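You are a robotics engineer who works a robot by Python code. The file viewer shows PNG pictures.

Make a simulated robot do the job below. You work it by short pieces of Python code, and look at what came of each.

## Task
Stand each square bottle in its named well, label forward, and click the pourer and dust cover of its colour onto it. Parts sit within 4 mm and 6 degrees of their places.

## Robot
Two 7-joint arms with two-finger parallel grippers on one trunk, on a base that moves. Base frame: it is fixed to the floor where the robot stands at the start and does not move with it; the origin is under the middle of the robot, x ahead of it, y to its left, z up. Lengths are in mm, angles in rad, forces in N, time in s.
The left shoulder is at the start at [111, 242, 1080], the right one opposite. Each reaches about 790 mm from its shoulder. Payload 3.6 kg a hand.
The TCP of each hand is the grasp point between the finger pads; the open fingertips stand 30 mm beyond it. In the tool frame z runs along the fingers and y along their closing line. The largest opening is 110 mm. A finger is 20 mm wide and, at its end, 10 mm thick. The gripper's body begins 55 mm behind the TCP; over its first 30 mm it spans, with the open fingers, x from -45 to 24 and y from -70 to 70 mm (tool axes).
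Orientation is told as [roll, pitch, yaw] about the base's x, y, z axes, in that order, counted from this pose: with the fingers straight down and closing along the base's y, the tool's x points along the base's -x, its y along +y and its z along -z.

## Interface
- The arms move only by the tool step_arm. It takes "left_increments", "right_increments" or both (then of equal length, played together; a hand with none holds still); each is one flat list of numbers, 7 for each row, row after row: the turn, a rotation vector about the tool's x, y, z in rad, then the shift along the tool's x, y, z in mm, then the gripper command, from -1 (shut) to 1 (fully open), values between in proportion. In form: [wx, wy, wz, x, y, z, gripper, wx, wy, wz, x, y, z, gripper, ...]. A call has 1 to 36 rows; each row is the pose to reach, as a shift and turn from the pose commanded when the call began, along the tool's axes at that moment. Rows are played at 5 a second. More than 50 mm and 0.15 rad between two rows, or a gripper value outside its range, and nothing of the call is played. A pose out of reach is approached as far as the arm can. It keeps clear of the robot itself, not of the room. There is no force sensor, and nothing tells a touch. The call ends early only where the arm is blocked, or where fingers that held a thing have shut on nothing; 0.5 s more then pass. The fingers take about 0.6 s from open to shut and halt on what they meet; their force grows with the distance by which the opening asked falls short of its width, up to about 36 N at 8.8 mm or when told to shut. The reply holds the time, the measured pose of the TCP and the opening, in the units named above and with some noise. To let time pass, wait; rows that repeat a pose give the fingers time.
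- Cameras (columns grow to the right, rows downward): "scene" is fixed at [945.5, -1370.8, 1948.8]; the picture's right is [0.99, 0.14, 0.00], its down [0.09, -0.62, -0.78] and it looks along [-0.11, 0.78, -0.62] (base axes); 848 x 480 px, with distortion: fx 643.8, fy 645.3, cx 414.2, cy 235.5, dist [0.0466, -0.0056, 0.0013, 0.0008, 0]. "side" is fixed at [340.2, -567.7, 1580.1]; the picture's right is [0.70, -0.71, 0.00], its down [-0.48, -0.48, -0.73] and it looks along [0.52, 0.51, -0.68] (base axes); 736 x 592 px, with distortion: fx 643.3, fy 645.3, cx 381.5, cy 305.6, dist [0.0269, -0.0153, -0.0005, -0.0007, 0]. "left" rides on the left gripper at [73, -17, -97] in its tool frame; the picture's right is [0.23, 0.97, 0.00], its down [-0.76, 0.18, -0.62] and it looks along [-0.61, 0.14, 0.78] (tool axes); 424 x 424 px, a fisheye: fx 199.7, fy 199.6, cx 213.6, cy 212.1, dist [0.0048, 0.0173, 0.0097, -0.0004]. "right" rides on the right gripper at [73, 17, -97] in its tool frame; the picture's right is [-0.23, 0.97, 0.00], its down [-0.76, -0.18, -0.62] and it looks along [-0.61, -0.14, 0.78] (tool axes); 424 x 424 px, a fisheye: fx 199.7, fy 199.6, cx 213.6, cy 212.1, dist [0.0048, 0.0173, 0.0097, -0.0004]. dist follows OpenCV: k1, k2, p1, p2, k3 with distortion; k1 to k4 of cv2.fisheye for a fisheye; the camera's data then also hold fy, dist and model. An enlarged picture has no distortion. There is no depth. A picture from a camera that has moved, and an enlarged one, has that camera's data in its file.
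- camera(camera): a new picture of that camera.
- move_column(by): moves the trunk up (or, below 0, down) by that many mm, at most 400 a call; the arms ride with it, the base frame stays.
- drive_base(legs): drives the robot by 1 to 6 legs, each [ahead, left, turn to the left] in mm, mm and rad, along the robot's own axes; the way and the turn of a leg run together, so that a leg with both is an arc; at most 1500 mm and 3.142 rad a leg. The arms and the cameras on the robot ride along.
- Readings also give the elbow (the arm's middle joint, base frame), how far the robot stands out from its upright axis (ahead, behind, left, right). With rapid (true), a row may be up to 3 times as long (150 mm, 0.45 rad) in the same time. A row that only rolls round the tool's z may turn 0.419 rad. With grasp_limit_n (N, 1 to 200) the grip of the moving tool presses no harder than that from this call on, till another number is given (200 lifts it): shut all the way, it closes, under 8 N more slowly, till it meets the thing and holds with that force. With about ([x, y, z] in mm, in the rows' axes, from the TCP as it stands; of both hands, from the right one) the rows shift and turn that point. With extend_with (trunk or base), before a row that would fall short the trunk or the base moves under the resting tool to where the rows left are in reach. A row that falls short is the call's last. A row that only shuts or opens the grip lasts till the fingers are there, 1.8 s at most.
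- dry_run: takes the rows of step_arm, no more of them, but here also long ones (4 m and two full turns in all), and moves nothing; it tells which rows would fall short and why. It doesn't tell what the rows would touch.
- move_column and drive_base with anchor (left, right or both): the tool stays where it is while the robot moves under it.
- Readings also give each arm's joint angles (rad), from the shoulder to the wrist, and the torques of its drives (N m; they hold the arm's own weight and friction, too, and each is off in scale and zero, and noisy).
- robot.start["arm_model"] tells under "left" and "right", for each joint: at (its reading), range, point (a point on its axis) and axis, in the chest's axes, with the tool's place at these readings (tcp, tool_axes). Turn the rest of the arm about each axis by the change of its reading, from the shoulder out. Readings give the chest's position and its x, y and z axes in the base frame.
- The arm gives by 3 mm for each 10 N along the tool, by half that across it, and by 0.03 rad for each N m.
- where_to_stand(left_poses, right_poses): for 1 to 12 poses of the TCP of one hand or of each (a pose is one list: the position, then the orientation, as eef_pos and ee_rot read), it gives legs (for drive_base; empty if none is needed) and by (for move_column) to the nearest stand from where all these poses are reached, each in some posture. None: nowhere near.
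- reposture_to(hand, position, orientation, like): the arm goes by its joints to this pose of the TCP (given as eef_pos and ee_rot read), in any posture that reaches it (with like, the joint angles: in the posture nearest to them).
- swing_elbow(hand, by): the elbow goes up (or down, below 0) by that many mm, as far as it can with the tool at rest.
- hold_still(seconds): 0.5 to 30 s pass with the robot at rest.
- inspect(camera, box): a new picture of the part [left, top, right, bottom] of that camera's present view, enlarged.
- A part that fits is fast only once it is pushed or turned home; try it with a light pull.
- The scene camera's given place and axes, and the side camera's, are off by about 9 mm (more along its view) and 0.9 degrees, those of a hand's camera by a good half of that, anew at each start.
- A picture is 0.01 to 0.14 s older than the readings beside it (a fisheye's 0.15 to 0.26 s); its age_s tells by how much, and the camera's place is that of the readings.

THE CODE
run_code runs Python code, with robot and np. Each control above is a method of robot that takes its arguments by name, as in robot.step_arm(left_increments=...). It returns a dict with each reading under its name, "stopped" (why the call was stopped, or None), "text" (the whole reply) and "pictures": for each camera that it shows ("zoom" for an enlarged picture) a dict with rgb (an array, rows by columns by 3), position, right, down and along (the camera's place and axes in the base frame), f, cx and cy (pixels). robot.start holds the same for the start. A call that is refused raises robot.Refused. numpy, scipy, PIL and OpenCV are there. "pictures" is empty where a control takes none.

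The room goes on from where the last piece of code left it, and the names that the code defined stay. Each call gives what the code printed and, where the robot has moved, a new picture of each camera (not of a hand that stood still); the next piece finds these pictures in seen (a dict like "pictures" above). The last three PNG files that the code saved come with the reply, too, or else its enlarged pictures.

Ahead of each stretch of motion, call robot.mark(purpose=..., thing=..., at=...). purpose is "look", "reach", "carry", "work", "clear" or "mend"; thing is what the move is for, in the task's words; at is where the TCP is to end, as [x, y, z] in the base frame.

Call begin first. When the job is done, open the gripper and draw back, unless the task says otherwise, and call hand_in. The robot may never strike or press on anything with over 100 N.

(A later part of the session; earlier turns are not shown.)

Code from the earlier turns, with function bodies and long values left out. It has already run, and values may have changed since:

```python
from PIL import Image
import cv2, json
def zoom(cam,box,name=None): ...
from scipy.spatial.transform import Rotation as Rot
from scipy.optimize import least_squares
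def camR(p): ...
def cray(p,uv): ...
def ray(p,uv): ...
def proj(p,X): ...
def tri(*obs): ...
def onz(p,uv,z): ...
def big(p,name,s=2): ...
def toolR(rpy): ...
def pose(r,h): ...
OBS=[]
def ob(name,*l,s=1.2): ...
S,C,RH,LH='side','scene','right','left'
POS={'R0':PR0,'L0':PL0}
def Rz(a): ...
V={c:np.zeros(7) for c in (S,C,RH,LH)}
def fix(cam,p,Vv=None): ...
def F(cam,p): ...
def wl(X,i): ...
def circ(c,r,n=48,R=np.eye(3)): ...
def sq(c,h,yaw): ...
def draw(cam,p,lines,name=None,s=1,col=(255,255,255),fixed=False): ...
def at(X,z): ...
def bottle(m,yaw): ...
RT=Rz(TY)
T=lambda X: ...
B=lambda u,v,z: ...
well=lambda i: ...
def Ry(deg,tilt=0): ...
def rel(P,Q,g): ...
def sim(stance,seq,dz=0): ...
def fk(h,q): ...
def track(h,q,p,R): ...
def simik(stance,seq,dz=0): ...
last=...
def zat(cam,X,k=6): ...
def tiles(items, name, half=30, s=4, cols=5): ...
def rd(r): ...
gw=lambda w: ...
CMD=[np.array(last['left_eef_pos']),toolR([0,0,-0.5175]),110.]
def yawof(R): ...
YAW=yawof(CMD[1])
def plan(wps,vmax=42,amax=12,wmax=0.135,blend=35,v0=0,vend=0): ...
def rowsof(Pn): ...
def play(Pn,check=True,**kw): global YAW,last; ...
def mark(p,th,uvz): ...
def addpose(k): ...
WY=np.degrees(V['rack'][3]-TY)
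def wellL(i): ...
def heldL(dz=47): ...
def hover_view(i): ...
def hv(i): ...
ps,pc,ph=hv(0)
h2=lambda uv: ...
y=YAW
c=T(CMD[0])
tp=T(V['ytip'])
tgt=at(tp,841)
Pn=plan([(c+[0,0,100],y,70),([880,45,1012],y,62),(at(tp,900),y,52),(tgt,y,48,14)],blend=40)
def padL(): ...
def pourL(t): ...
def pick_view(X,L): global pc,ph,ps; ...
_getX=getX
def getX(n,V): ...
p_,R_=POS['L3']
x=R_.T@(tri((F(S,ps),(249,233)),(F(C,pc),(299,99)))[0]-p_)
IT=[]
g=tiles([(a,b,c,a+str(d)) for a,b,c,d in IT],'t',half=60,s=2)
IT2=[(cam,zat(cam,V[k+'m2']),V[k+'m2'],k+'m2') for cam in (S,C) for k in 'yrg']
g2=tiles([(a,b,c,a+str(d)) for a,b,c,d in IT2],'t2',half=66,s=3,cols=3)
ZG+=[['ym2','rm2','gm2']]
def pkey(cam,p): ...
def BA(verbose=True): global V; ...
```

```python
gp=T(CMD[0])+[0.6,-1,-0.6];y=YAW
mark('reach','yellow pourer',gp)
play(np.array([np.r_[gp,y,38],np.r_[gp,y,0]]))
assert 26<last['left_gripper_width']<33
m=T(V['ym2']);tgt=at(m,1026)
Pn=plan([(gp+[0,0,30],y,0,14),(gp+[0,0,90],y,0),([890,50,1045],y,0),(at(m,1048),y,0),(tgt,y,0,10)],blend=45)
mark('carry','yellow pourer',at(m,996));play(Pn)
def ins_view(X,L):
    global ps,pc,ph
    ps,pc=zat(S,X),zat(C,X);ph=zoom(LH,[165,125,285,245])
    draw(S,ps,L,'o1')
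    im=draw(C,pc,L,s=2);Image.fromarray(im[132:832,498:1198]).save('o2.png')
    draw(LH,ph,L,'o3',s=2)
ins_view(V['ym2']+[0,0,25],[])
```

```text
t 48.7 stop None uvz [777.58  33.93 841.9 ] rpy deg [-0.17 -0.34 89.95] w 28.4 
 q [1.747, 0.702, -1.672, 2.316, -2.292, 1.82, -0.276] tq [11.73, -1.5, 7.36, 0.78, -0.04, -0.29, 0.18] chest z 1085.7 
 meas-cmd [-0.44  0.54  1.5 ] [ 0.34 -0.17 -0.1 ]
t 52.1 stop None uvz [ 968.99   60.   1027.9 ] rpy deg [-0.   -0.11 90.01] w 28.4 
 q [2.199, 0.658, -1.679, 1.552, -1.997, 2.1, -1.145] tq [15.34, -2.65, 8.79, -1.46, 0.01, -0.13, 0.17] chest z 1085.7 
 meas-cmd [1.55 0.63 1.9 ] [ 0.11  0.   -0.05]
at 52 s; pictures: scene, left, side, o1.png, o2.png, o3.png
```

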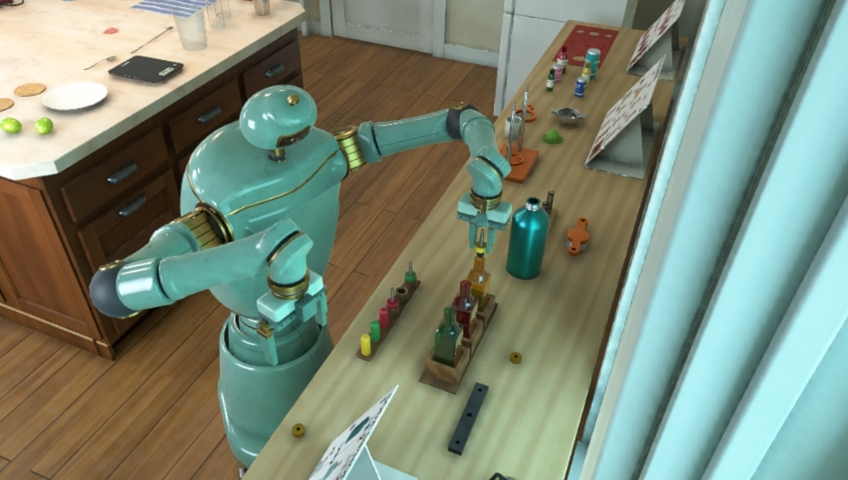

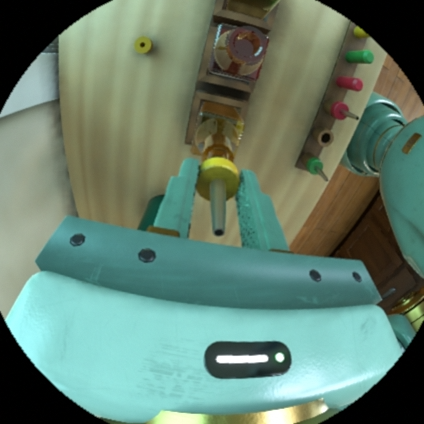

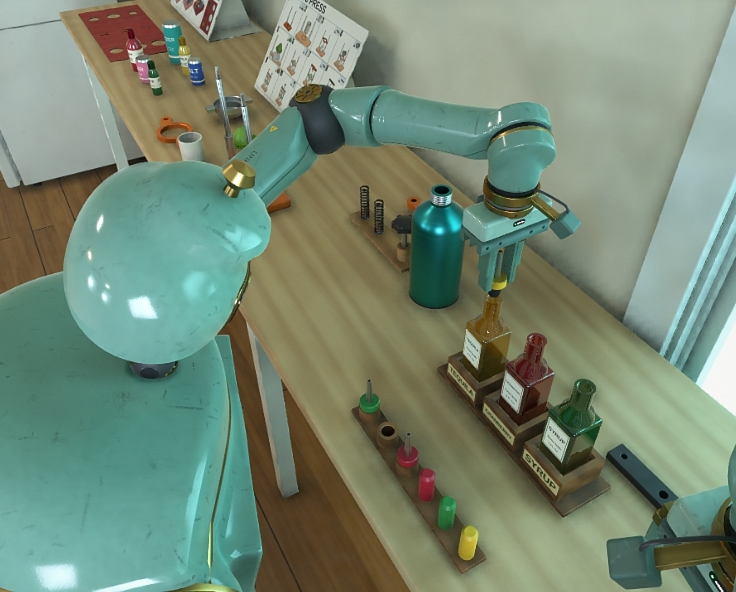

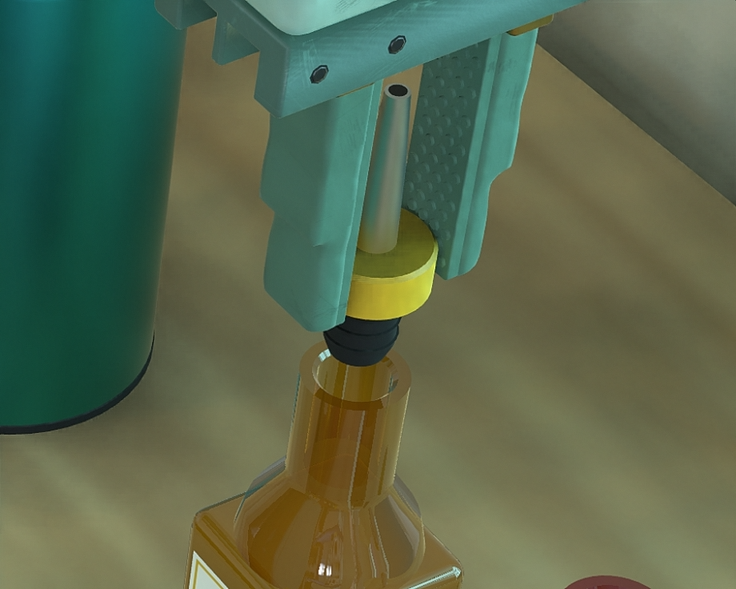

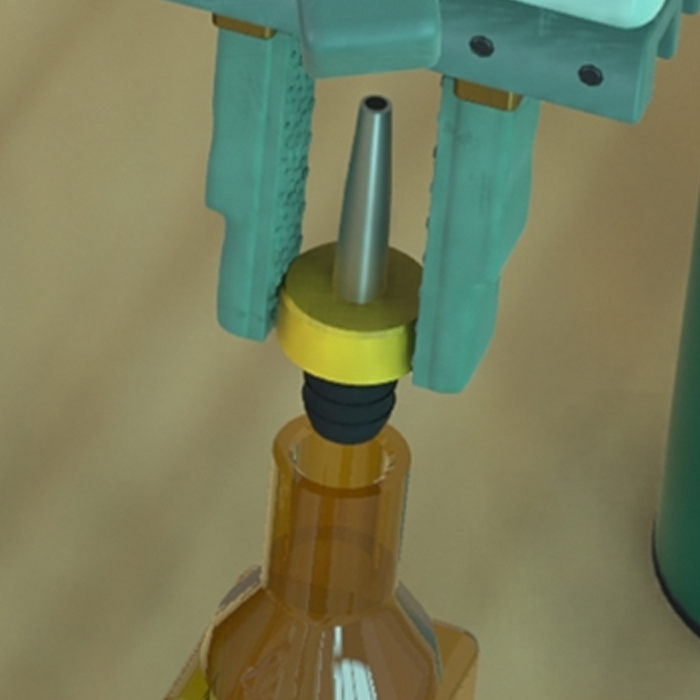

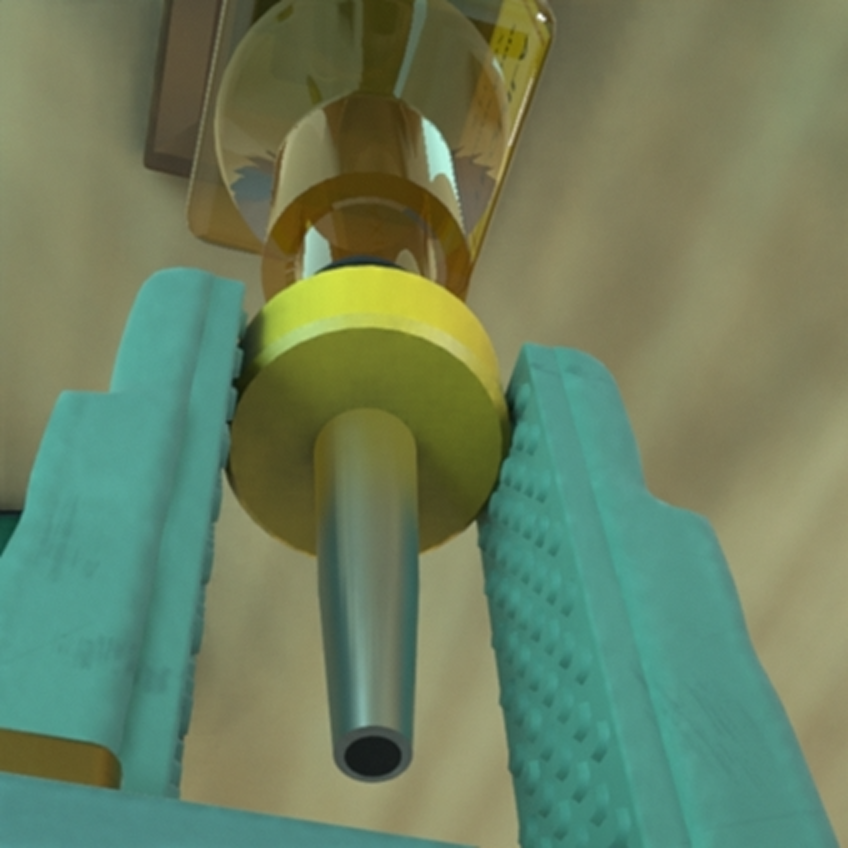

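```python
cc=lambda uv:(np.array(uv)+[498.5,132.5])/2-.5
def tip3(a,b,c=None):
    X,e=tri((F(S,ps),a),(F(C,pc),cc(b)));print('2cam',T(X),e)
    if c: Y,e=tri((F(S,ps),a),(F(C,pc),cc(b)),(F(LH,ph),h2(c)));print('3cam',T(Y),e)
    return X
def redraw(L):
    im=draw(S,ps,L,s=2);Image.fromarray(im[140:1040,386:1086]).save('o1.png')
    im=draw(C,pc,L,s=2);Image.fromarray(im[132:832,498:1198]).save('o2.png')
    draw(LH,ph,L,'o3',s=2)
t=tip3((397.5,90.5),(376,103),(373,753.5));print(T(V['ym2']))
redraw(pourL(t)+[circ(t-[0,0,76],7),circ(V['ym2'],13.5),circ(t-[0,0,44],5)])
```

```text
2cam [ 967.33   60.43 1051.8 ] [0.03 0.03]
3cam [ 967.28   60.31 1051.81] [0.11 0.08 0.16]
[967.44  59.37 966.16]
at 52 s; pictures: o1.png, o2.png, o3.png
```

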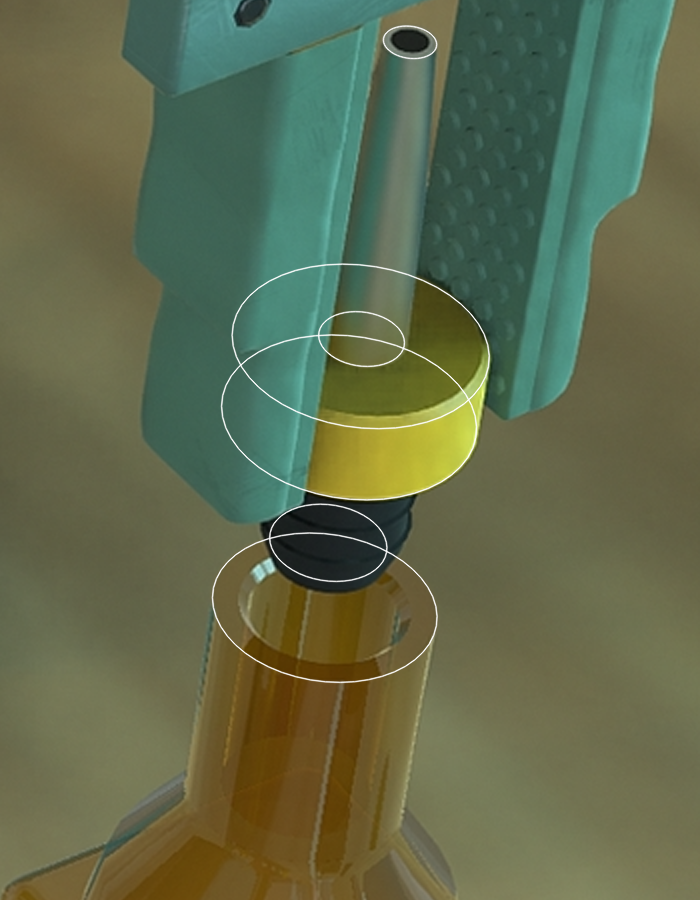

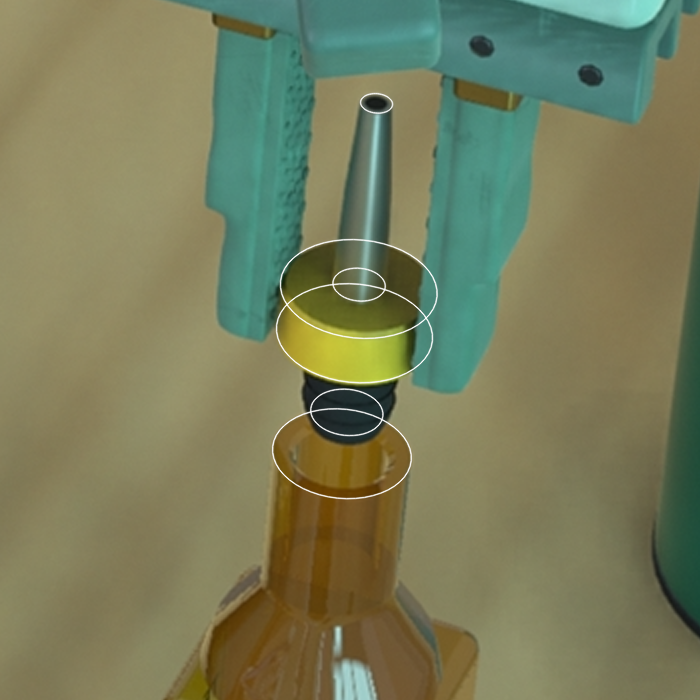

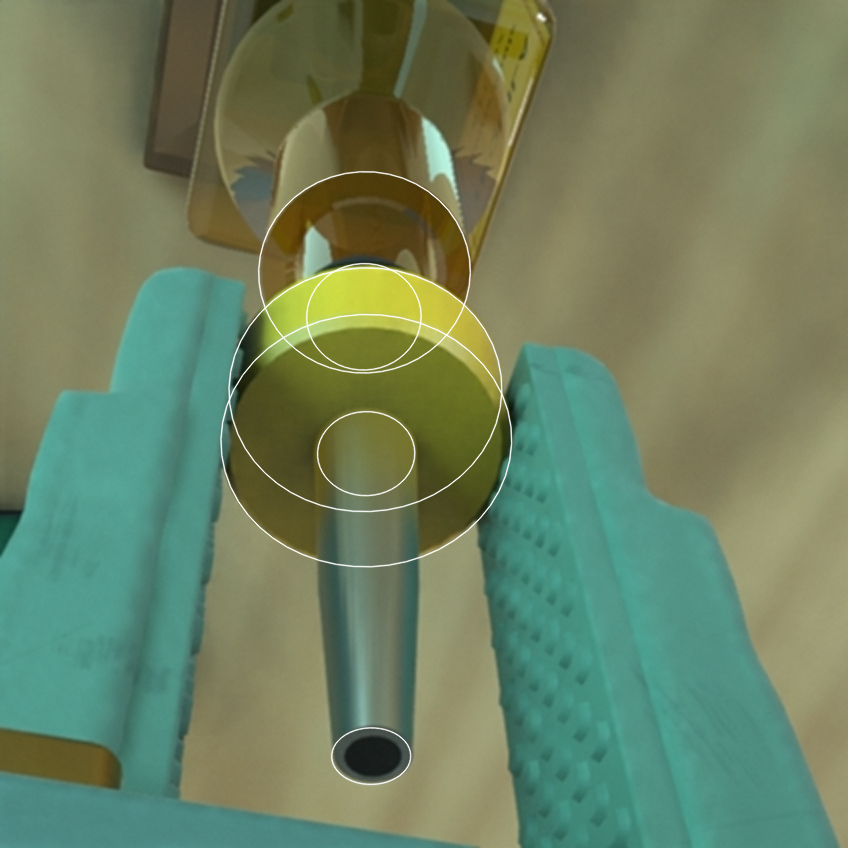

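```python
def force(r,r0):
    q=np.array(r['left_joint angles']);x,Rx,pts,ax=fk('left',q);Rc=np.array(r['chest axes']).T
    J=np.cross(ax,x-pts)/1000;d=np.array(r['left_joint torques'])-r0['left_joint torques']
    return T(Rc@np.linalg.lstsq(J,-d,rcond=None)[0])
r0=last;c=T(CMD[0])+[-0.1,-0.7,0];y=YAW;tgt=at(c,996.4-5.5)
mark('work','yellow pourer',tgt)
play(plan([(c+[0,0,-3],y,0,6),(at(c,998),y,0,6),(tgt,y,0,3)],amax=5))
print(force(last,r0))
t=V['ym2']+[0,0,56];ins_view(V['ym2']+[0,0,15],pourL(t))
```

```text
t 54.1 stop None uvz [967.63  58.9  999.  ] rpy deg [ 0.   -0.17 90.01] w 28.4 
 q [2.133, 0.67, -1.676, 1.587, -2.012, 2.037, -1.093] tq [8.68, -3.67, 4.73, -0.28, 0.45, -0.31, 0.22] chest z 1085.4 
 meas-cmd [0.29 0.23 8.1 ] [ 0.17  0.   -0.05]
[ 0.36  2.25 14.75]
at 54 s; pictures: scene, left, side, o1.png, o2.png, o3.png
```

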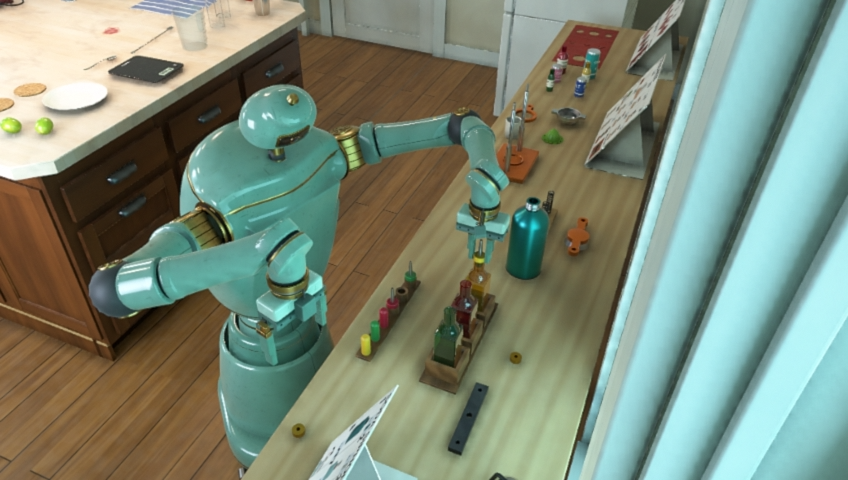

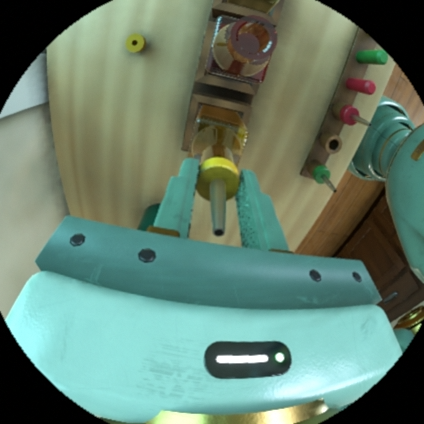

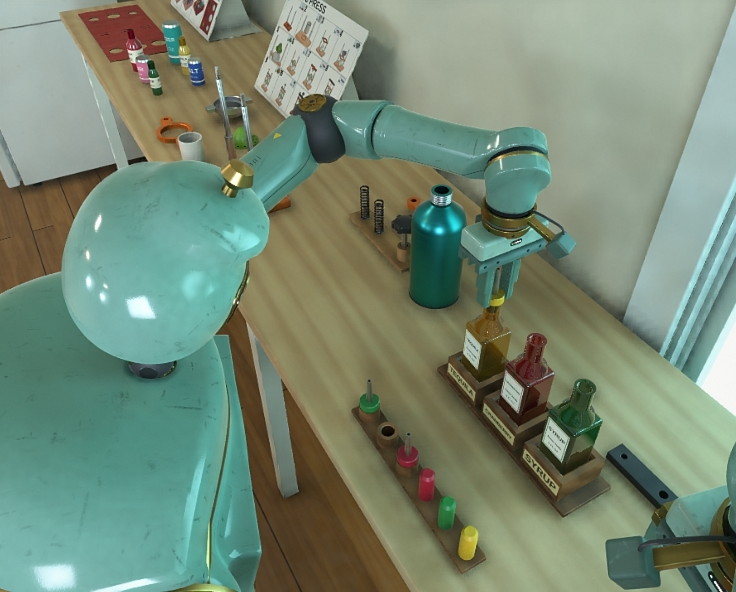

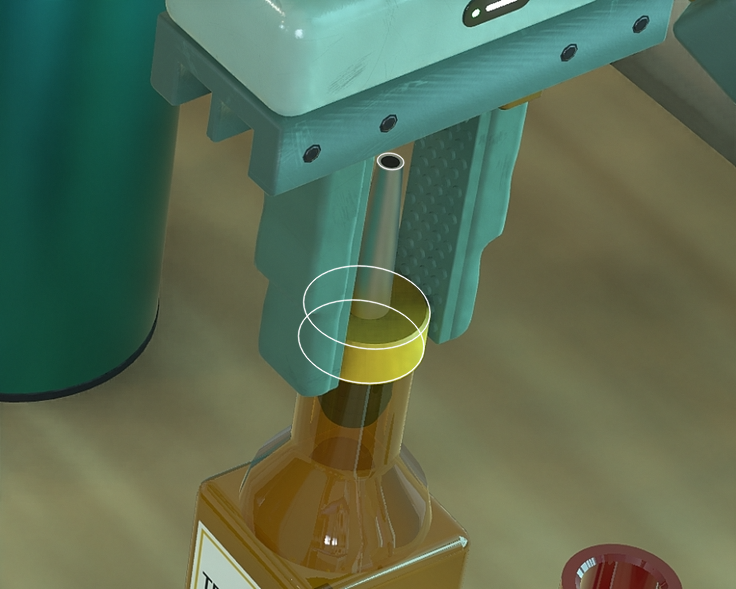

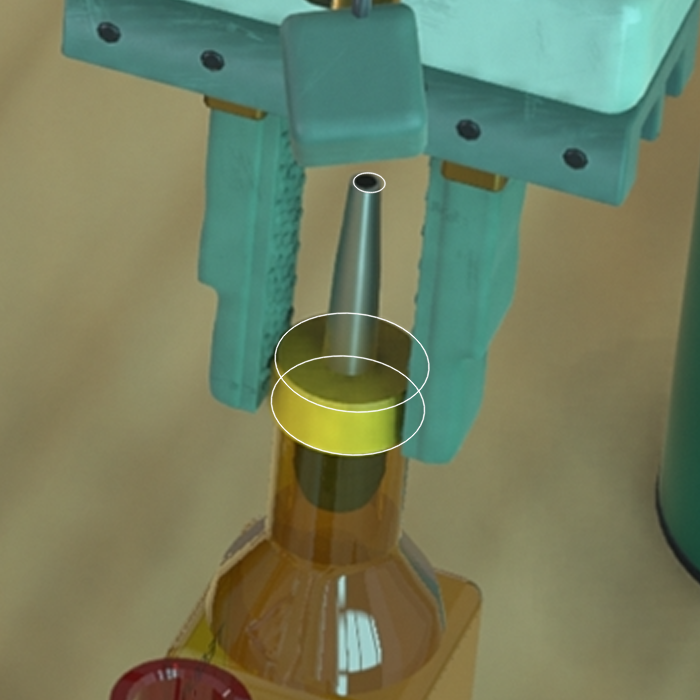

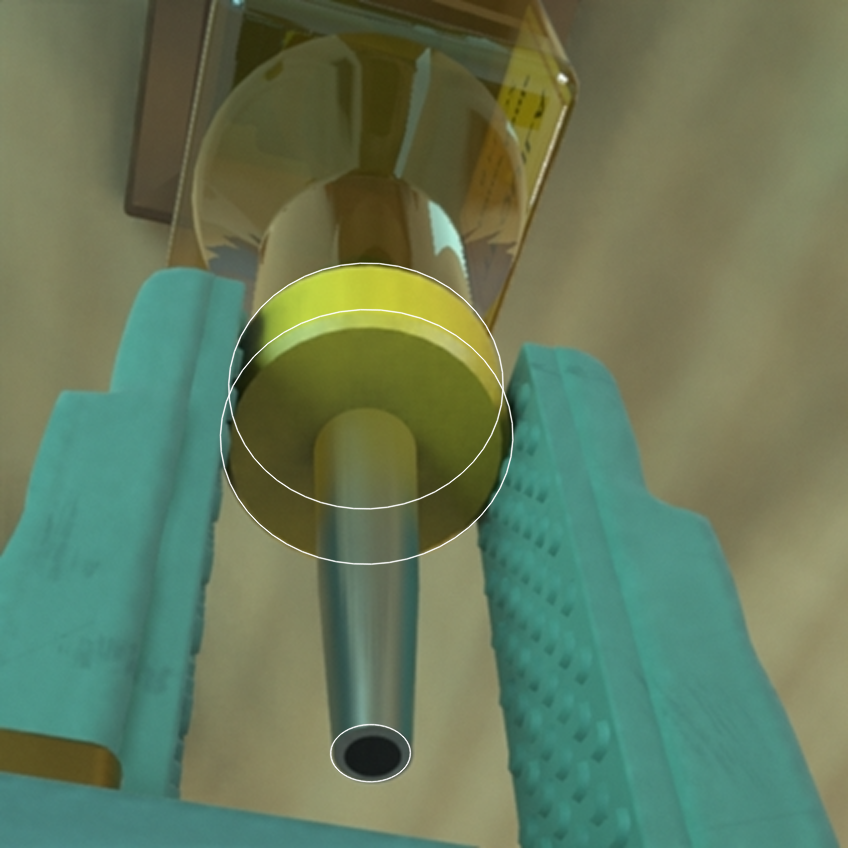

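```python
def snap(k):
    m=V[k+'m2'];return {'lab':zat(S,m+RT@[-26,0,-92]),'top':zat(S,m+[0,0,15])}
def shift(a,b,X,half=45):
    uv=proj(F(S,a),X)[0];u,v=uv.round().astype(int);g=lambda p:cv2.cvtColor(p['rgb'],cv2.COLOR_RGB2GRAY).astype(np.float32)
    r=cv2.matchTemplate(g(b)[v-half-30:v+half+30,u-half-30:u+half+30],g(a)[v-half:v+half,u-half:u+half],cv2.TM_CCOEFF_NORMED)
    _,mx,_,loc=cv2.minMaxLoc(r);d=np.array(loc)-30;e=proj(F(S,a),X+[0,0,1])[0]-uv
    return d,round(float(d@e/(e@e)),2),round(mx,2)
def cmp(k,a,b,h=56,half=14):
    m=V[k+'m2'];x,y=shift(a['lab'],b['lab'],m+RT@[-26,0,-92]),shift(a['top'],b['top'],m+[0,0,h],half)
    print('bottle',x,'part',y);Image.fromarray(np.hstack([a['top']['rgb'][:,170:570],b['top']['rgb'][:,170:570]])).save('cmp.png');return x[1],y[1]
s0=snap('y');c=T(CMD[0]);y=YAW
mark('work','yellow pourer',at(c,1001.5))
play(plan([(at(c,1001.5),y,0,4)],amax=5));print(force(last,r0))
s1_=snap('y');cmp('y',s0,s1_)
```

```text
t 55.3 stop None uvz [ 967.85   59.99 1002.9 ] rpy deg [-0.   -0.11 90.01] w 28.4 
 q [2.145, 0.672, -1.676, 1.587, -2.009, 2.046, -1.098] tq [16.24, -2.75, 9.43, -1.82, 0.03, -0.23, 0.1] chest z 1084.6 
 meas-cmd [0.51 1.32 1.4 ] [ 0.11  0.   -0.05]
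[-0.69  0.5  -1.88]
bottle (array([  1, -11]), 4.05, 0.88) part (array([  1, -14]), 4.12, 0.94)
at 55 s; pictures: scene, left, side, cmp.png
```

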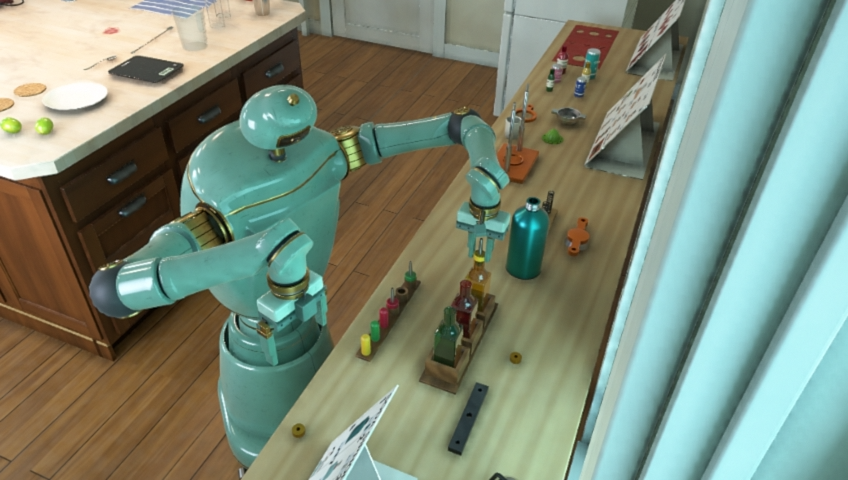

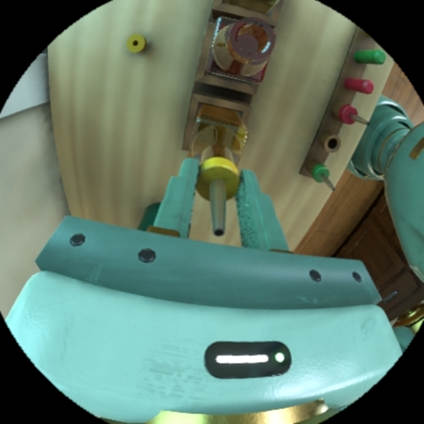

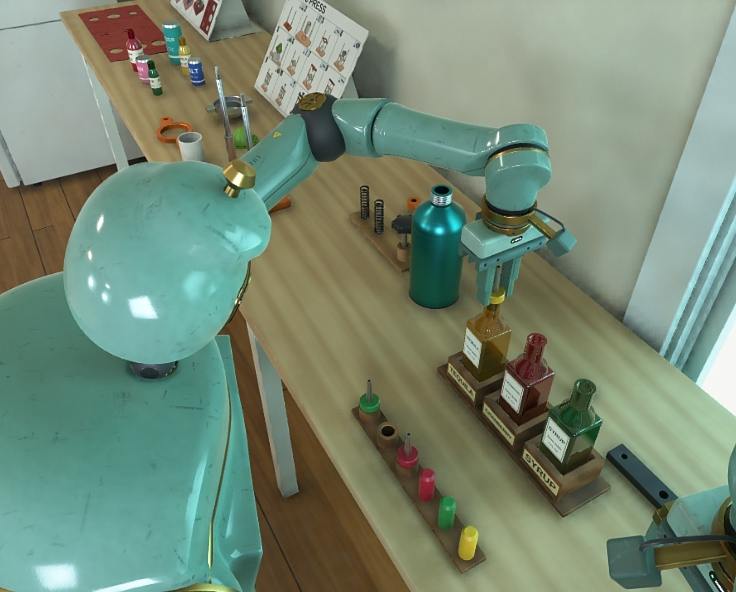

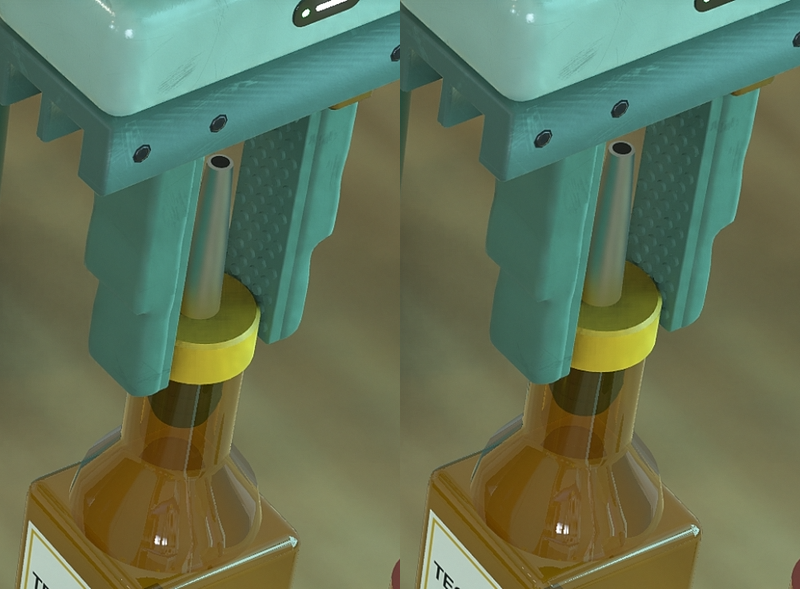

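```python
def setback_and_go(thing,zdown,wopen,nxt,tgt,wpick,up=64):
    c=T(CMD[0]);y=YAW;c=at(c,zdown)
    mark('work',thing,c);play(plan([(c,y,0,4)],amax=5))
    mark('clear',thing,c);play(np.array([np.r_[c,y,wopen]]))
    mid=np.array([870,(c[1]+tgt[1])/2,c[2]+up-10])
    Pn=plan([(c+[0,0,up+8],y,wopen),(mid,y,wopen),(at(tgt,tgt[2]+65),y,wpick),(tgt,y,wpick,14)],blend=36)
    mark('reach',nxt,tgt);play(Pn);print(T(last['left_elbow']))
tp=T(V['rtip'])
setback_and_go('yellow pourer',996,50,'red pourer',at(tp+[0.1,-0.4,0],840.2),50)
pick_view(at(V['rtip'],825),pourL(V['rtip']))
```

```text
t 56.6 stop None uvz [967.66  58.8  997.8 ] rpy deg [-0.   -0.11 90.01] w 28.4 
 q [2.136, 0.674, -1.676, 1.588, -2.011, 2.037, -1.093] tq [13.07, -3.16, 7.68, -0.56, 0.17, -0.17, 0.23] chest z 1084.7 
 meas-cmd [0.32 0.13 1.8 ] [ 0.11  0.   -0.05]
t 57.2 stop None uvz [968.47  59.23 996.4 ] rpy deg [ 0.   -0.17 90.01] w 50.5 
 q [2.135, 0.675, -1.676, 1.592, -2.012, 2.035, -1.091] tq [15.31, -1.39, 9.09, -1.24, 0.04, -0.18, 0.18] chest z 1084.6 
 meas-cmd [1.13 0.56 0.4 ] [ 0.17  0.   -0.05]
t 61.1 stop None uvz [778.26 -21.2  840.3 ] rpy deg [ 0.   -0.17 90.01] w 50.5 
 q [1.751, 0.511, -1.665, 2.178, -2.271, 1.817, -0.22] tq [13.39, -0.38, 8.55, 1.07, 0.0, -0.12, 0.17] chest z 1085.3 
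 meas-cmd [-0.03  0.35  0.1 ] [ 0.17  0.   -0.05]
[ 850.79  257.99 1055.1 ]
at 61 s; pictures: scene, left, side, o1.png, o2.png, o3.png
```

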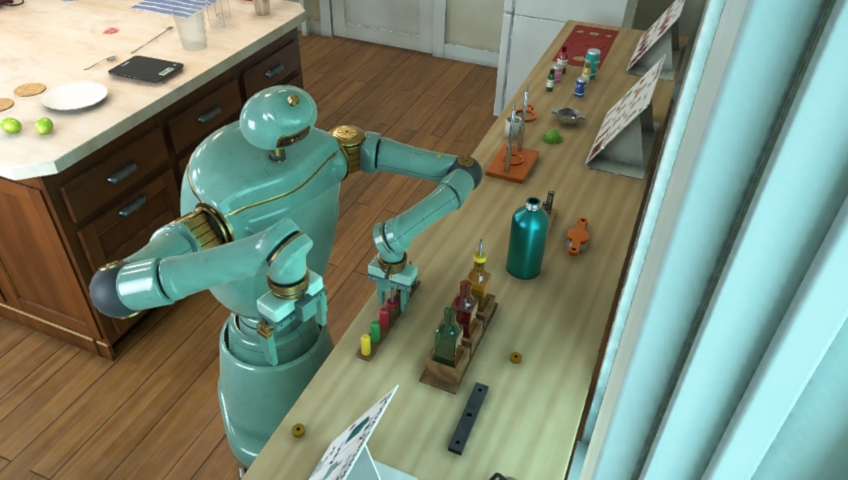

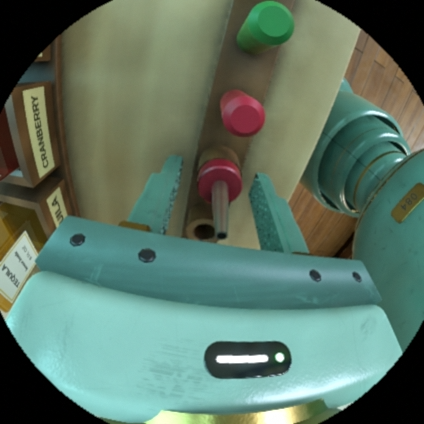

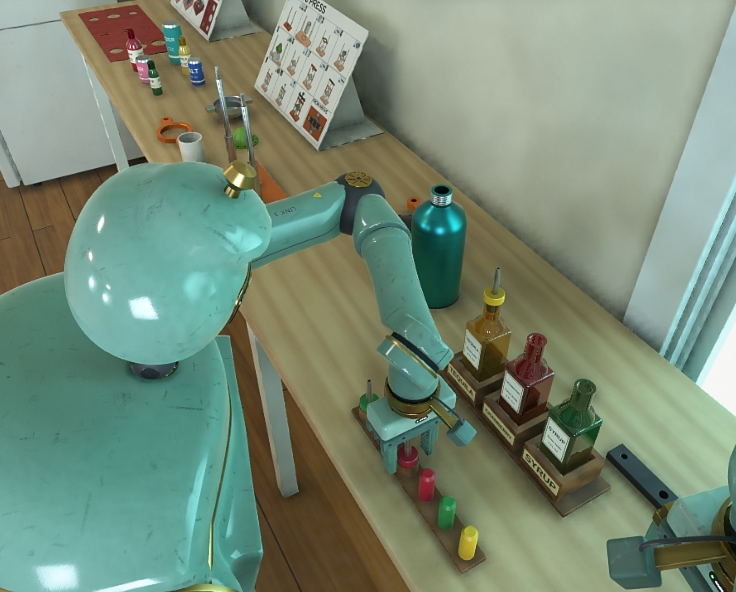

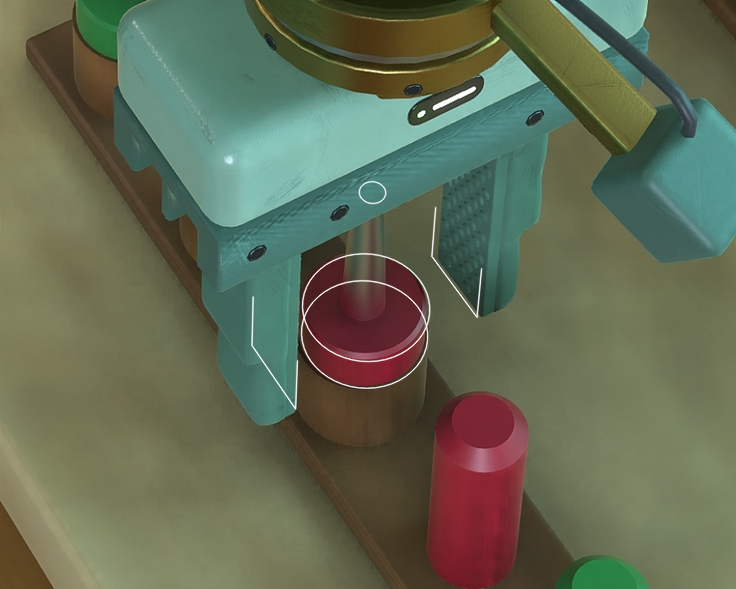

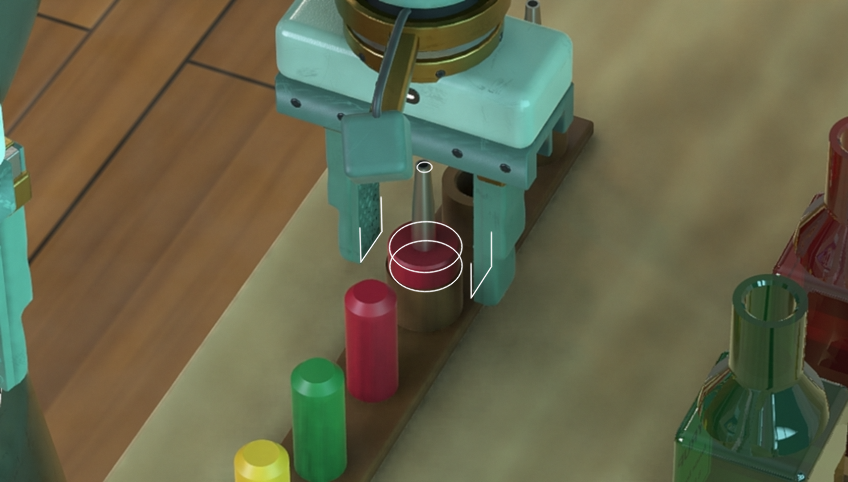

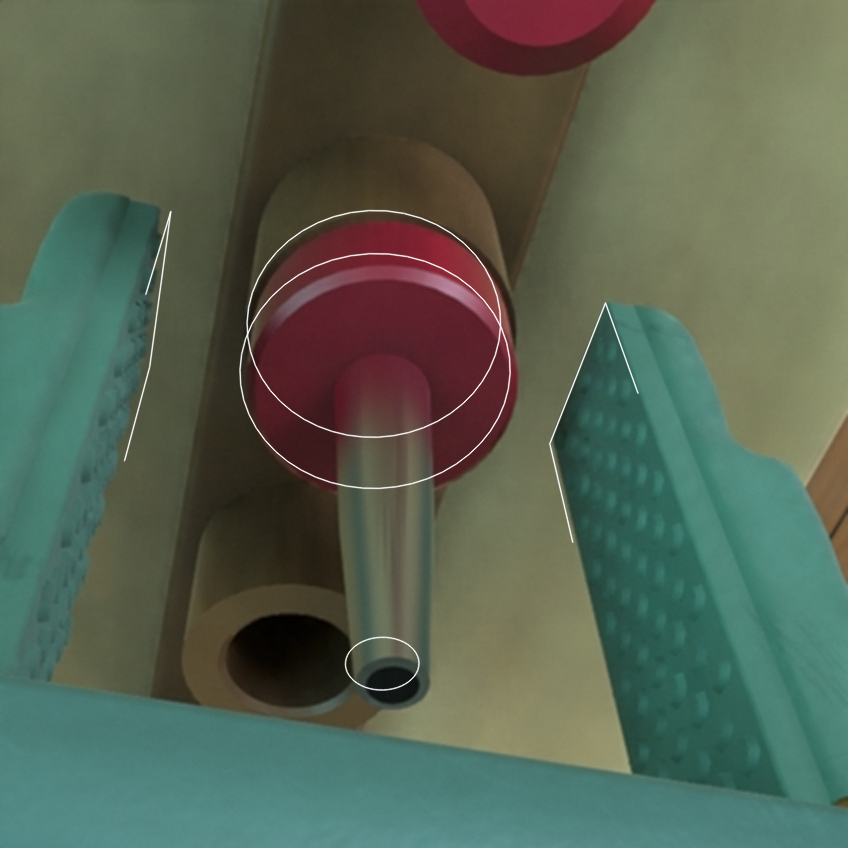

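```python
def grip_carry(thing,d,m,zh,wr,zend,lift=30,wpre=38):
    global r0
    gp=T(CMD[0])+d;y=YAW
    mark('reach',thing,gp);play(np.array([np.r_[gp,y,wpre],np.r_[gp,y,0]]))
    assert wr[0]<last['left_gripper_width']<wr[1]
    tgt=at(m,zh)
    Pn=plan([(gp+[0,0,lift],y,0,14),(gp+[0,0,100],y,0),([885,m[1]*.8+gp[1]*.2,zh+16],y,0),(at(m,zh+18),y,0),(tgt,y,0,10)],blend=45)
    mark('carry',thing,at(m,zend));r0=play(Pn)
grip_carry('red pourer',[-0.9,0.6,0.4],T(V['rm2'])+[0,-0.7,0],1026,(26,33),996)
t=V['rm2']+[0,0,85.6];ins_view(V['rm2']+[0,0,25],[]);redraw(pourL(t)+[circ(t-[0,0,78],7),circ(V['rm2'],13.5)])
```

```text
t 62.1 stop None uvz [777.12 -21.21 840.5 ] rpy deg [ 0.29 -0.06 90.01] w 32.0 
 q [1.751, 0.511, -1.665, 2.182, -2.269, 1.817, -0.218] tq [13.39, -0.44, 8.67, 0.71, -0.1, 0.04, 0.2] chest z 1085.3 
 meas-cmd [-0.27 -0.25 -0.1 ] [ 0.06  0.29 -0.05]
t 63.2 stop stopped in row 4 (left hand): the arm was blocked; the commanded pose is now the measured one uvz [777.92 -19.22 843.4 ] rpy deg [ 0.06 -0.06 90.06] w 28.4 
 q [1.759, 0.513, -1.663, 2.196, -2.267, 1.82, -0.208] tq [12.65, -1.39, 7.98, 0.84, 0.16, 0.01, 0.19] chest z 1084.5 
 meas-cmd [-190.03   17.65 -182.6 ] [0.06 0.06 0.01]
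time: 63.2
left_eef_pos: [744.4, -226.7, 843.4]
left_ee_rot: [0.001, -0.001, 1.301]
left_gripper_width: 28.4
left_joint angles: [1.759, 0.513, -1.663, 2.196, -2.267, 1.82, -0.208]
left_joint torques: [12.65, -1.39, 7.98, 0.84, 0.16, 0.01, 0.19]
left_elbow: [889.9, 18.2, 1057.6]
right_eef_pos: [637.6, -608.6, 1100.3]
right_ee_rot: [0.0, 0.0, -0.515]
right_gripper_width: 110.0
right_joint angles: [2.548, 0.935, -1.854, 1.719, 2.857, -2.281, 1.606]
right_joint torques: [13.3, -5.48, 5.74, -4.15, 0.13, -0.04, 0.08]
right_elbow: [363.6, -652.9, 1209.4]
left joints allow a turn about the tool's z of: [2.967, -3.665]
trunk travel left (down, up): [-197.0, 566.0]
robot x, y, heading: [360.4, -102.0, -0.518]
stands out: [542.0, 308.0, 430.0, 549.0]
chest position: [441.9, -151.9, 1084.5]
chest axes: [[0.8406, -0.477, -0.2564], [0.4936, 0.8697, 0.0003], [0.2229, -0.1269, 0.9666]]
stopped in row 4 (left hand): the arm was blocked; the commanded pose is now the measured one
Traceback (most recent call last):
  File "code38", line 10, in <module>
    grip_carry('red pourer',[-0.9,0.6,0.4],T(V['rm2'])+[0,-0.7,0],1026,(26,33),996)
    ~~~~~~~~~~^^^^^^^^^^^^^^^^^^^^^^^^^^^^^^^^^^^^^^^^^^^^^^^^^^^^^^^^^^^^^^^^^^^^^
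  File "code38", line 9, in grip_carry
    mark('carry',thing,at(m,zend));r0=play(Pn)
                                      ~~~~^^^^
  File "code19", line 43, in play
    if last['stopped']: print(last['text']);raise RuntimeError('stopped')
                                            ^^^^^^^^^^^^^^^^^^^^^^^^^^^^^
RuntimeError: stopped
at 63 s; pictures: scene, left, side
```

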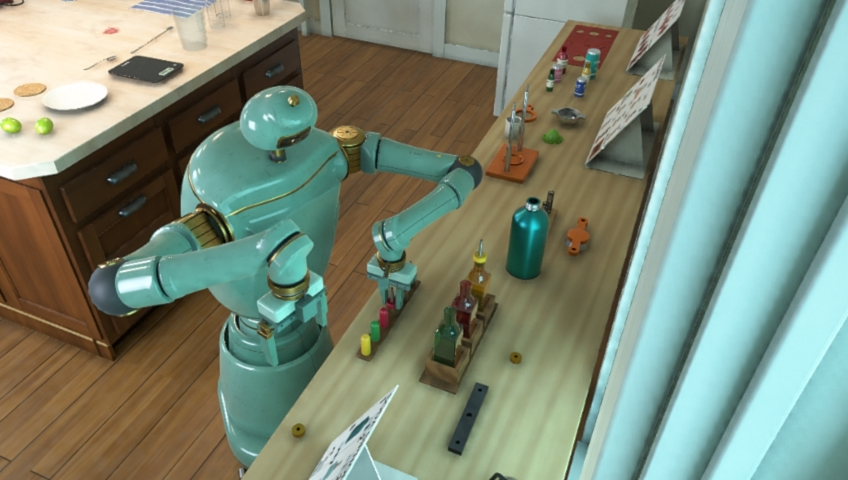

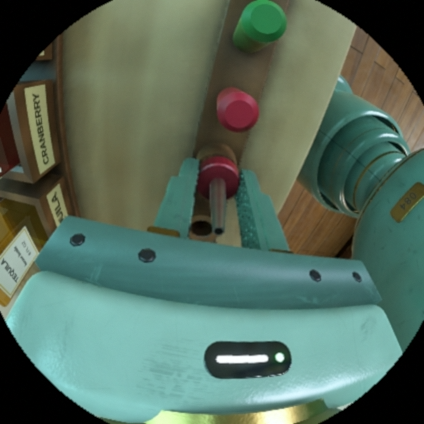

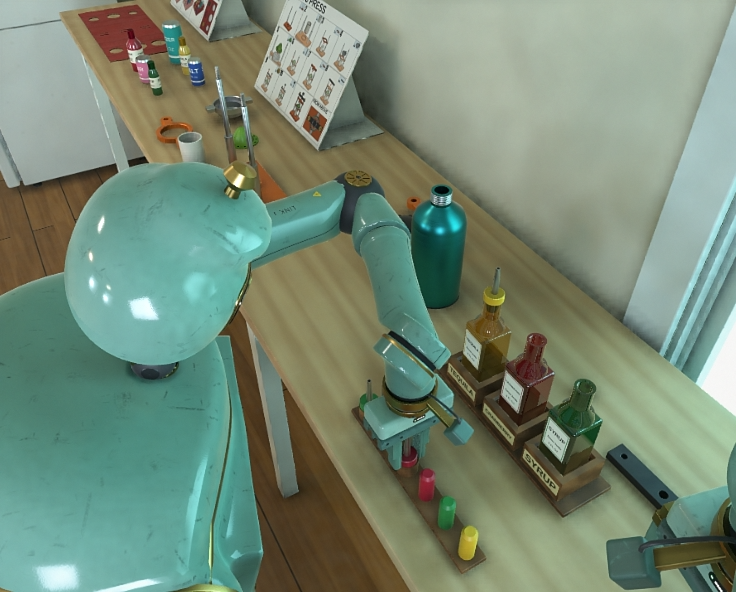

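```python
CMD[:]=[*pose(last,'left'),0.];YAW=yawof(CMD[1]);print(YAW)
L=pourL(V['rtip'])+sum([[circ(V[k],7)] for k in ['gcov','ycov','rcov']],[])+pourL(V['gtip'])
pick_view(at(V['rtip'],825),L)
```

```text
90.06393780848433
at 63 s; pictures: o1.png, o2.png, o3.png
```

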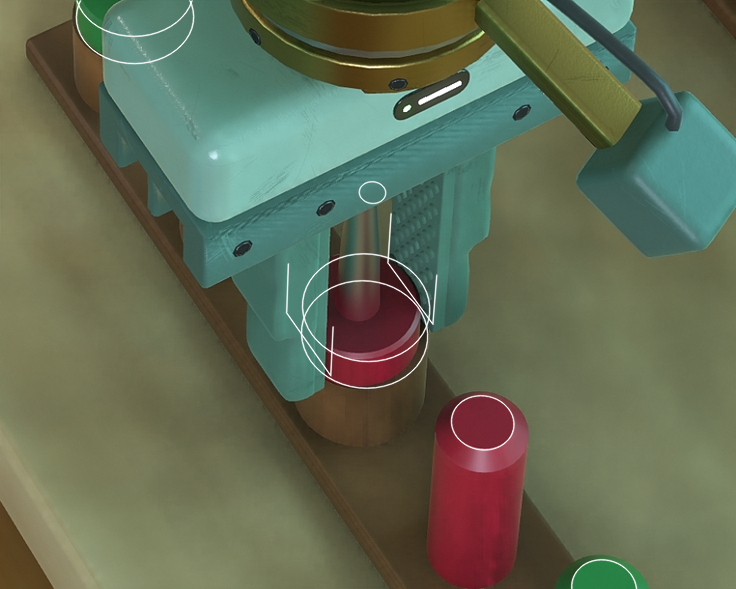

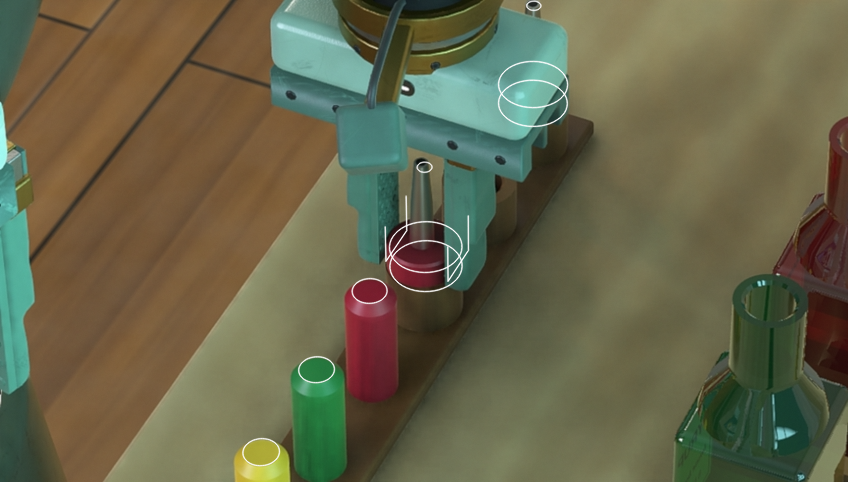

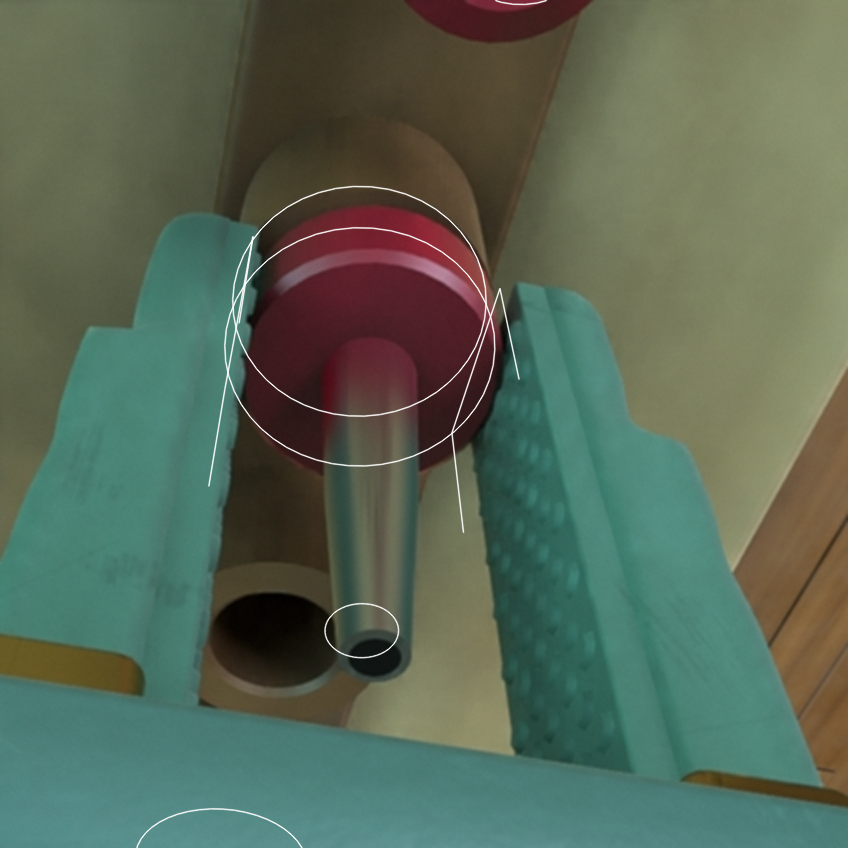

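```python
def carry(thing,gp,m,zh,zend,lift=30):
    global r0
    y=90+WY;tgt=at(m,zh)
    Pn=plan([(gp+[0,0,lift],y,0,12),(gp+[0,0,100],y,0),([885,m[1]*.8+gp[1]*.2,zh+16],y,0),(at(m,zh+18),y,0),(tgt,y,0,10)],blend=45)
    mark('carry',thing,at(m,zend));r0=play(Pn)
carry('red pourer',T(CMD[0])+[0,-0.8,0],T(V['rm2'])+[0,-0.7,0],1026,996)
t=V['rm2']+[0,0,85.6];ins_view(V['rm2']+[0,0,25],[circ(V['rm2'],13.5)])
```

```text
t 67.3 stop None uvz [ 967.    -38.22 1023.7 ] rpy deg [ 0.17 -0.17 89.95] w 28.4 
 q [2.176, 0.374, -1.677, 1.34, -1.953, 2.056, -1.051] tq [17.09, -1.14, 8.3, -1.98, 0.0, -0.1, 0.15] chest z 1082.9 
 meas-cmd [-0.95 -1.35 -2.3 ] [ 0.17  0.17 -0.1 ]
at 67 s; pictures: scene, left, side, o1.png, o2.png, o3.png
```

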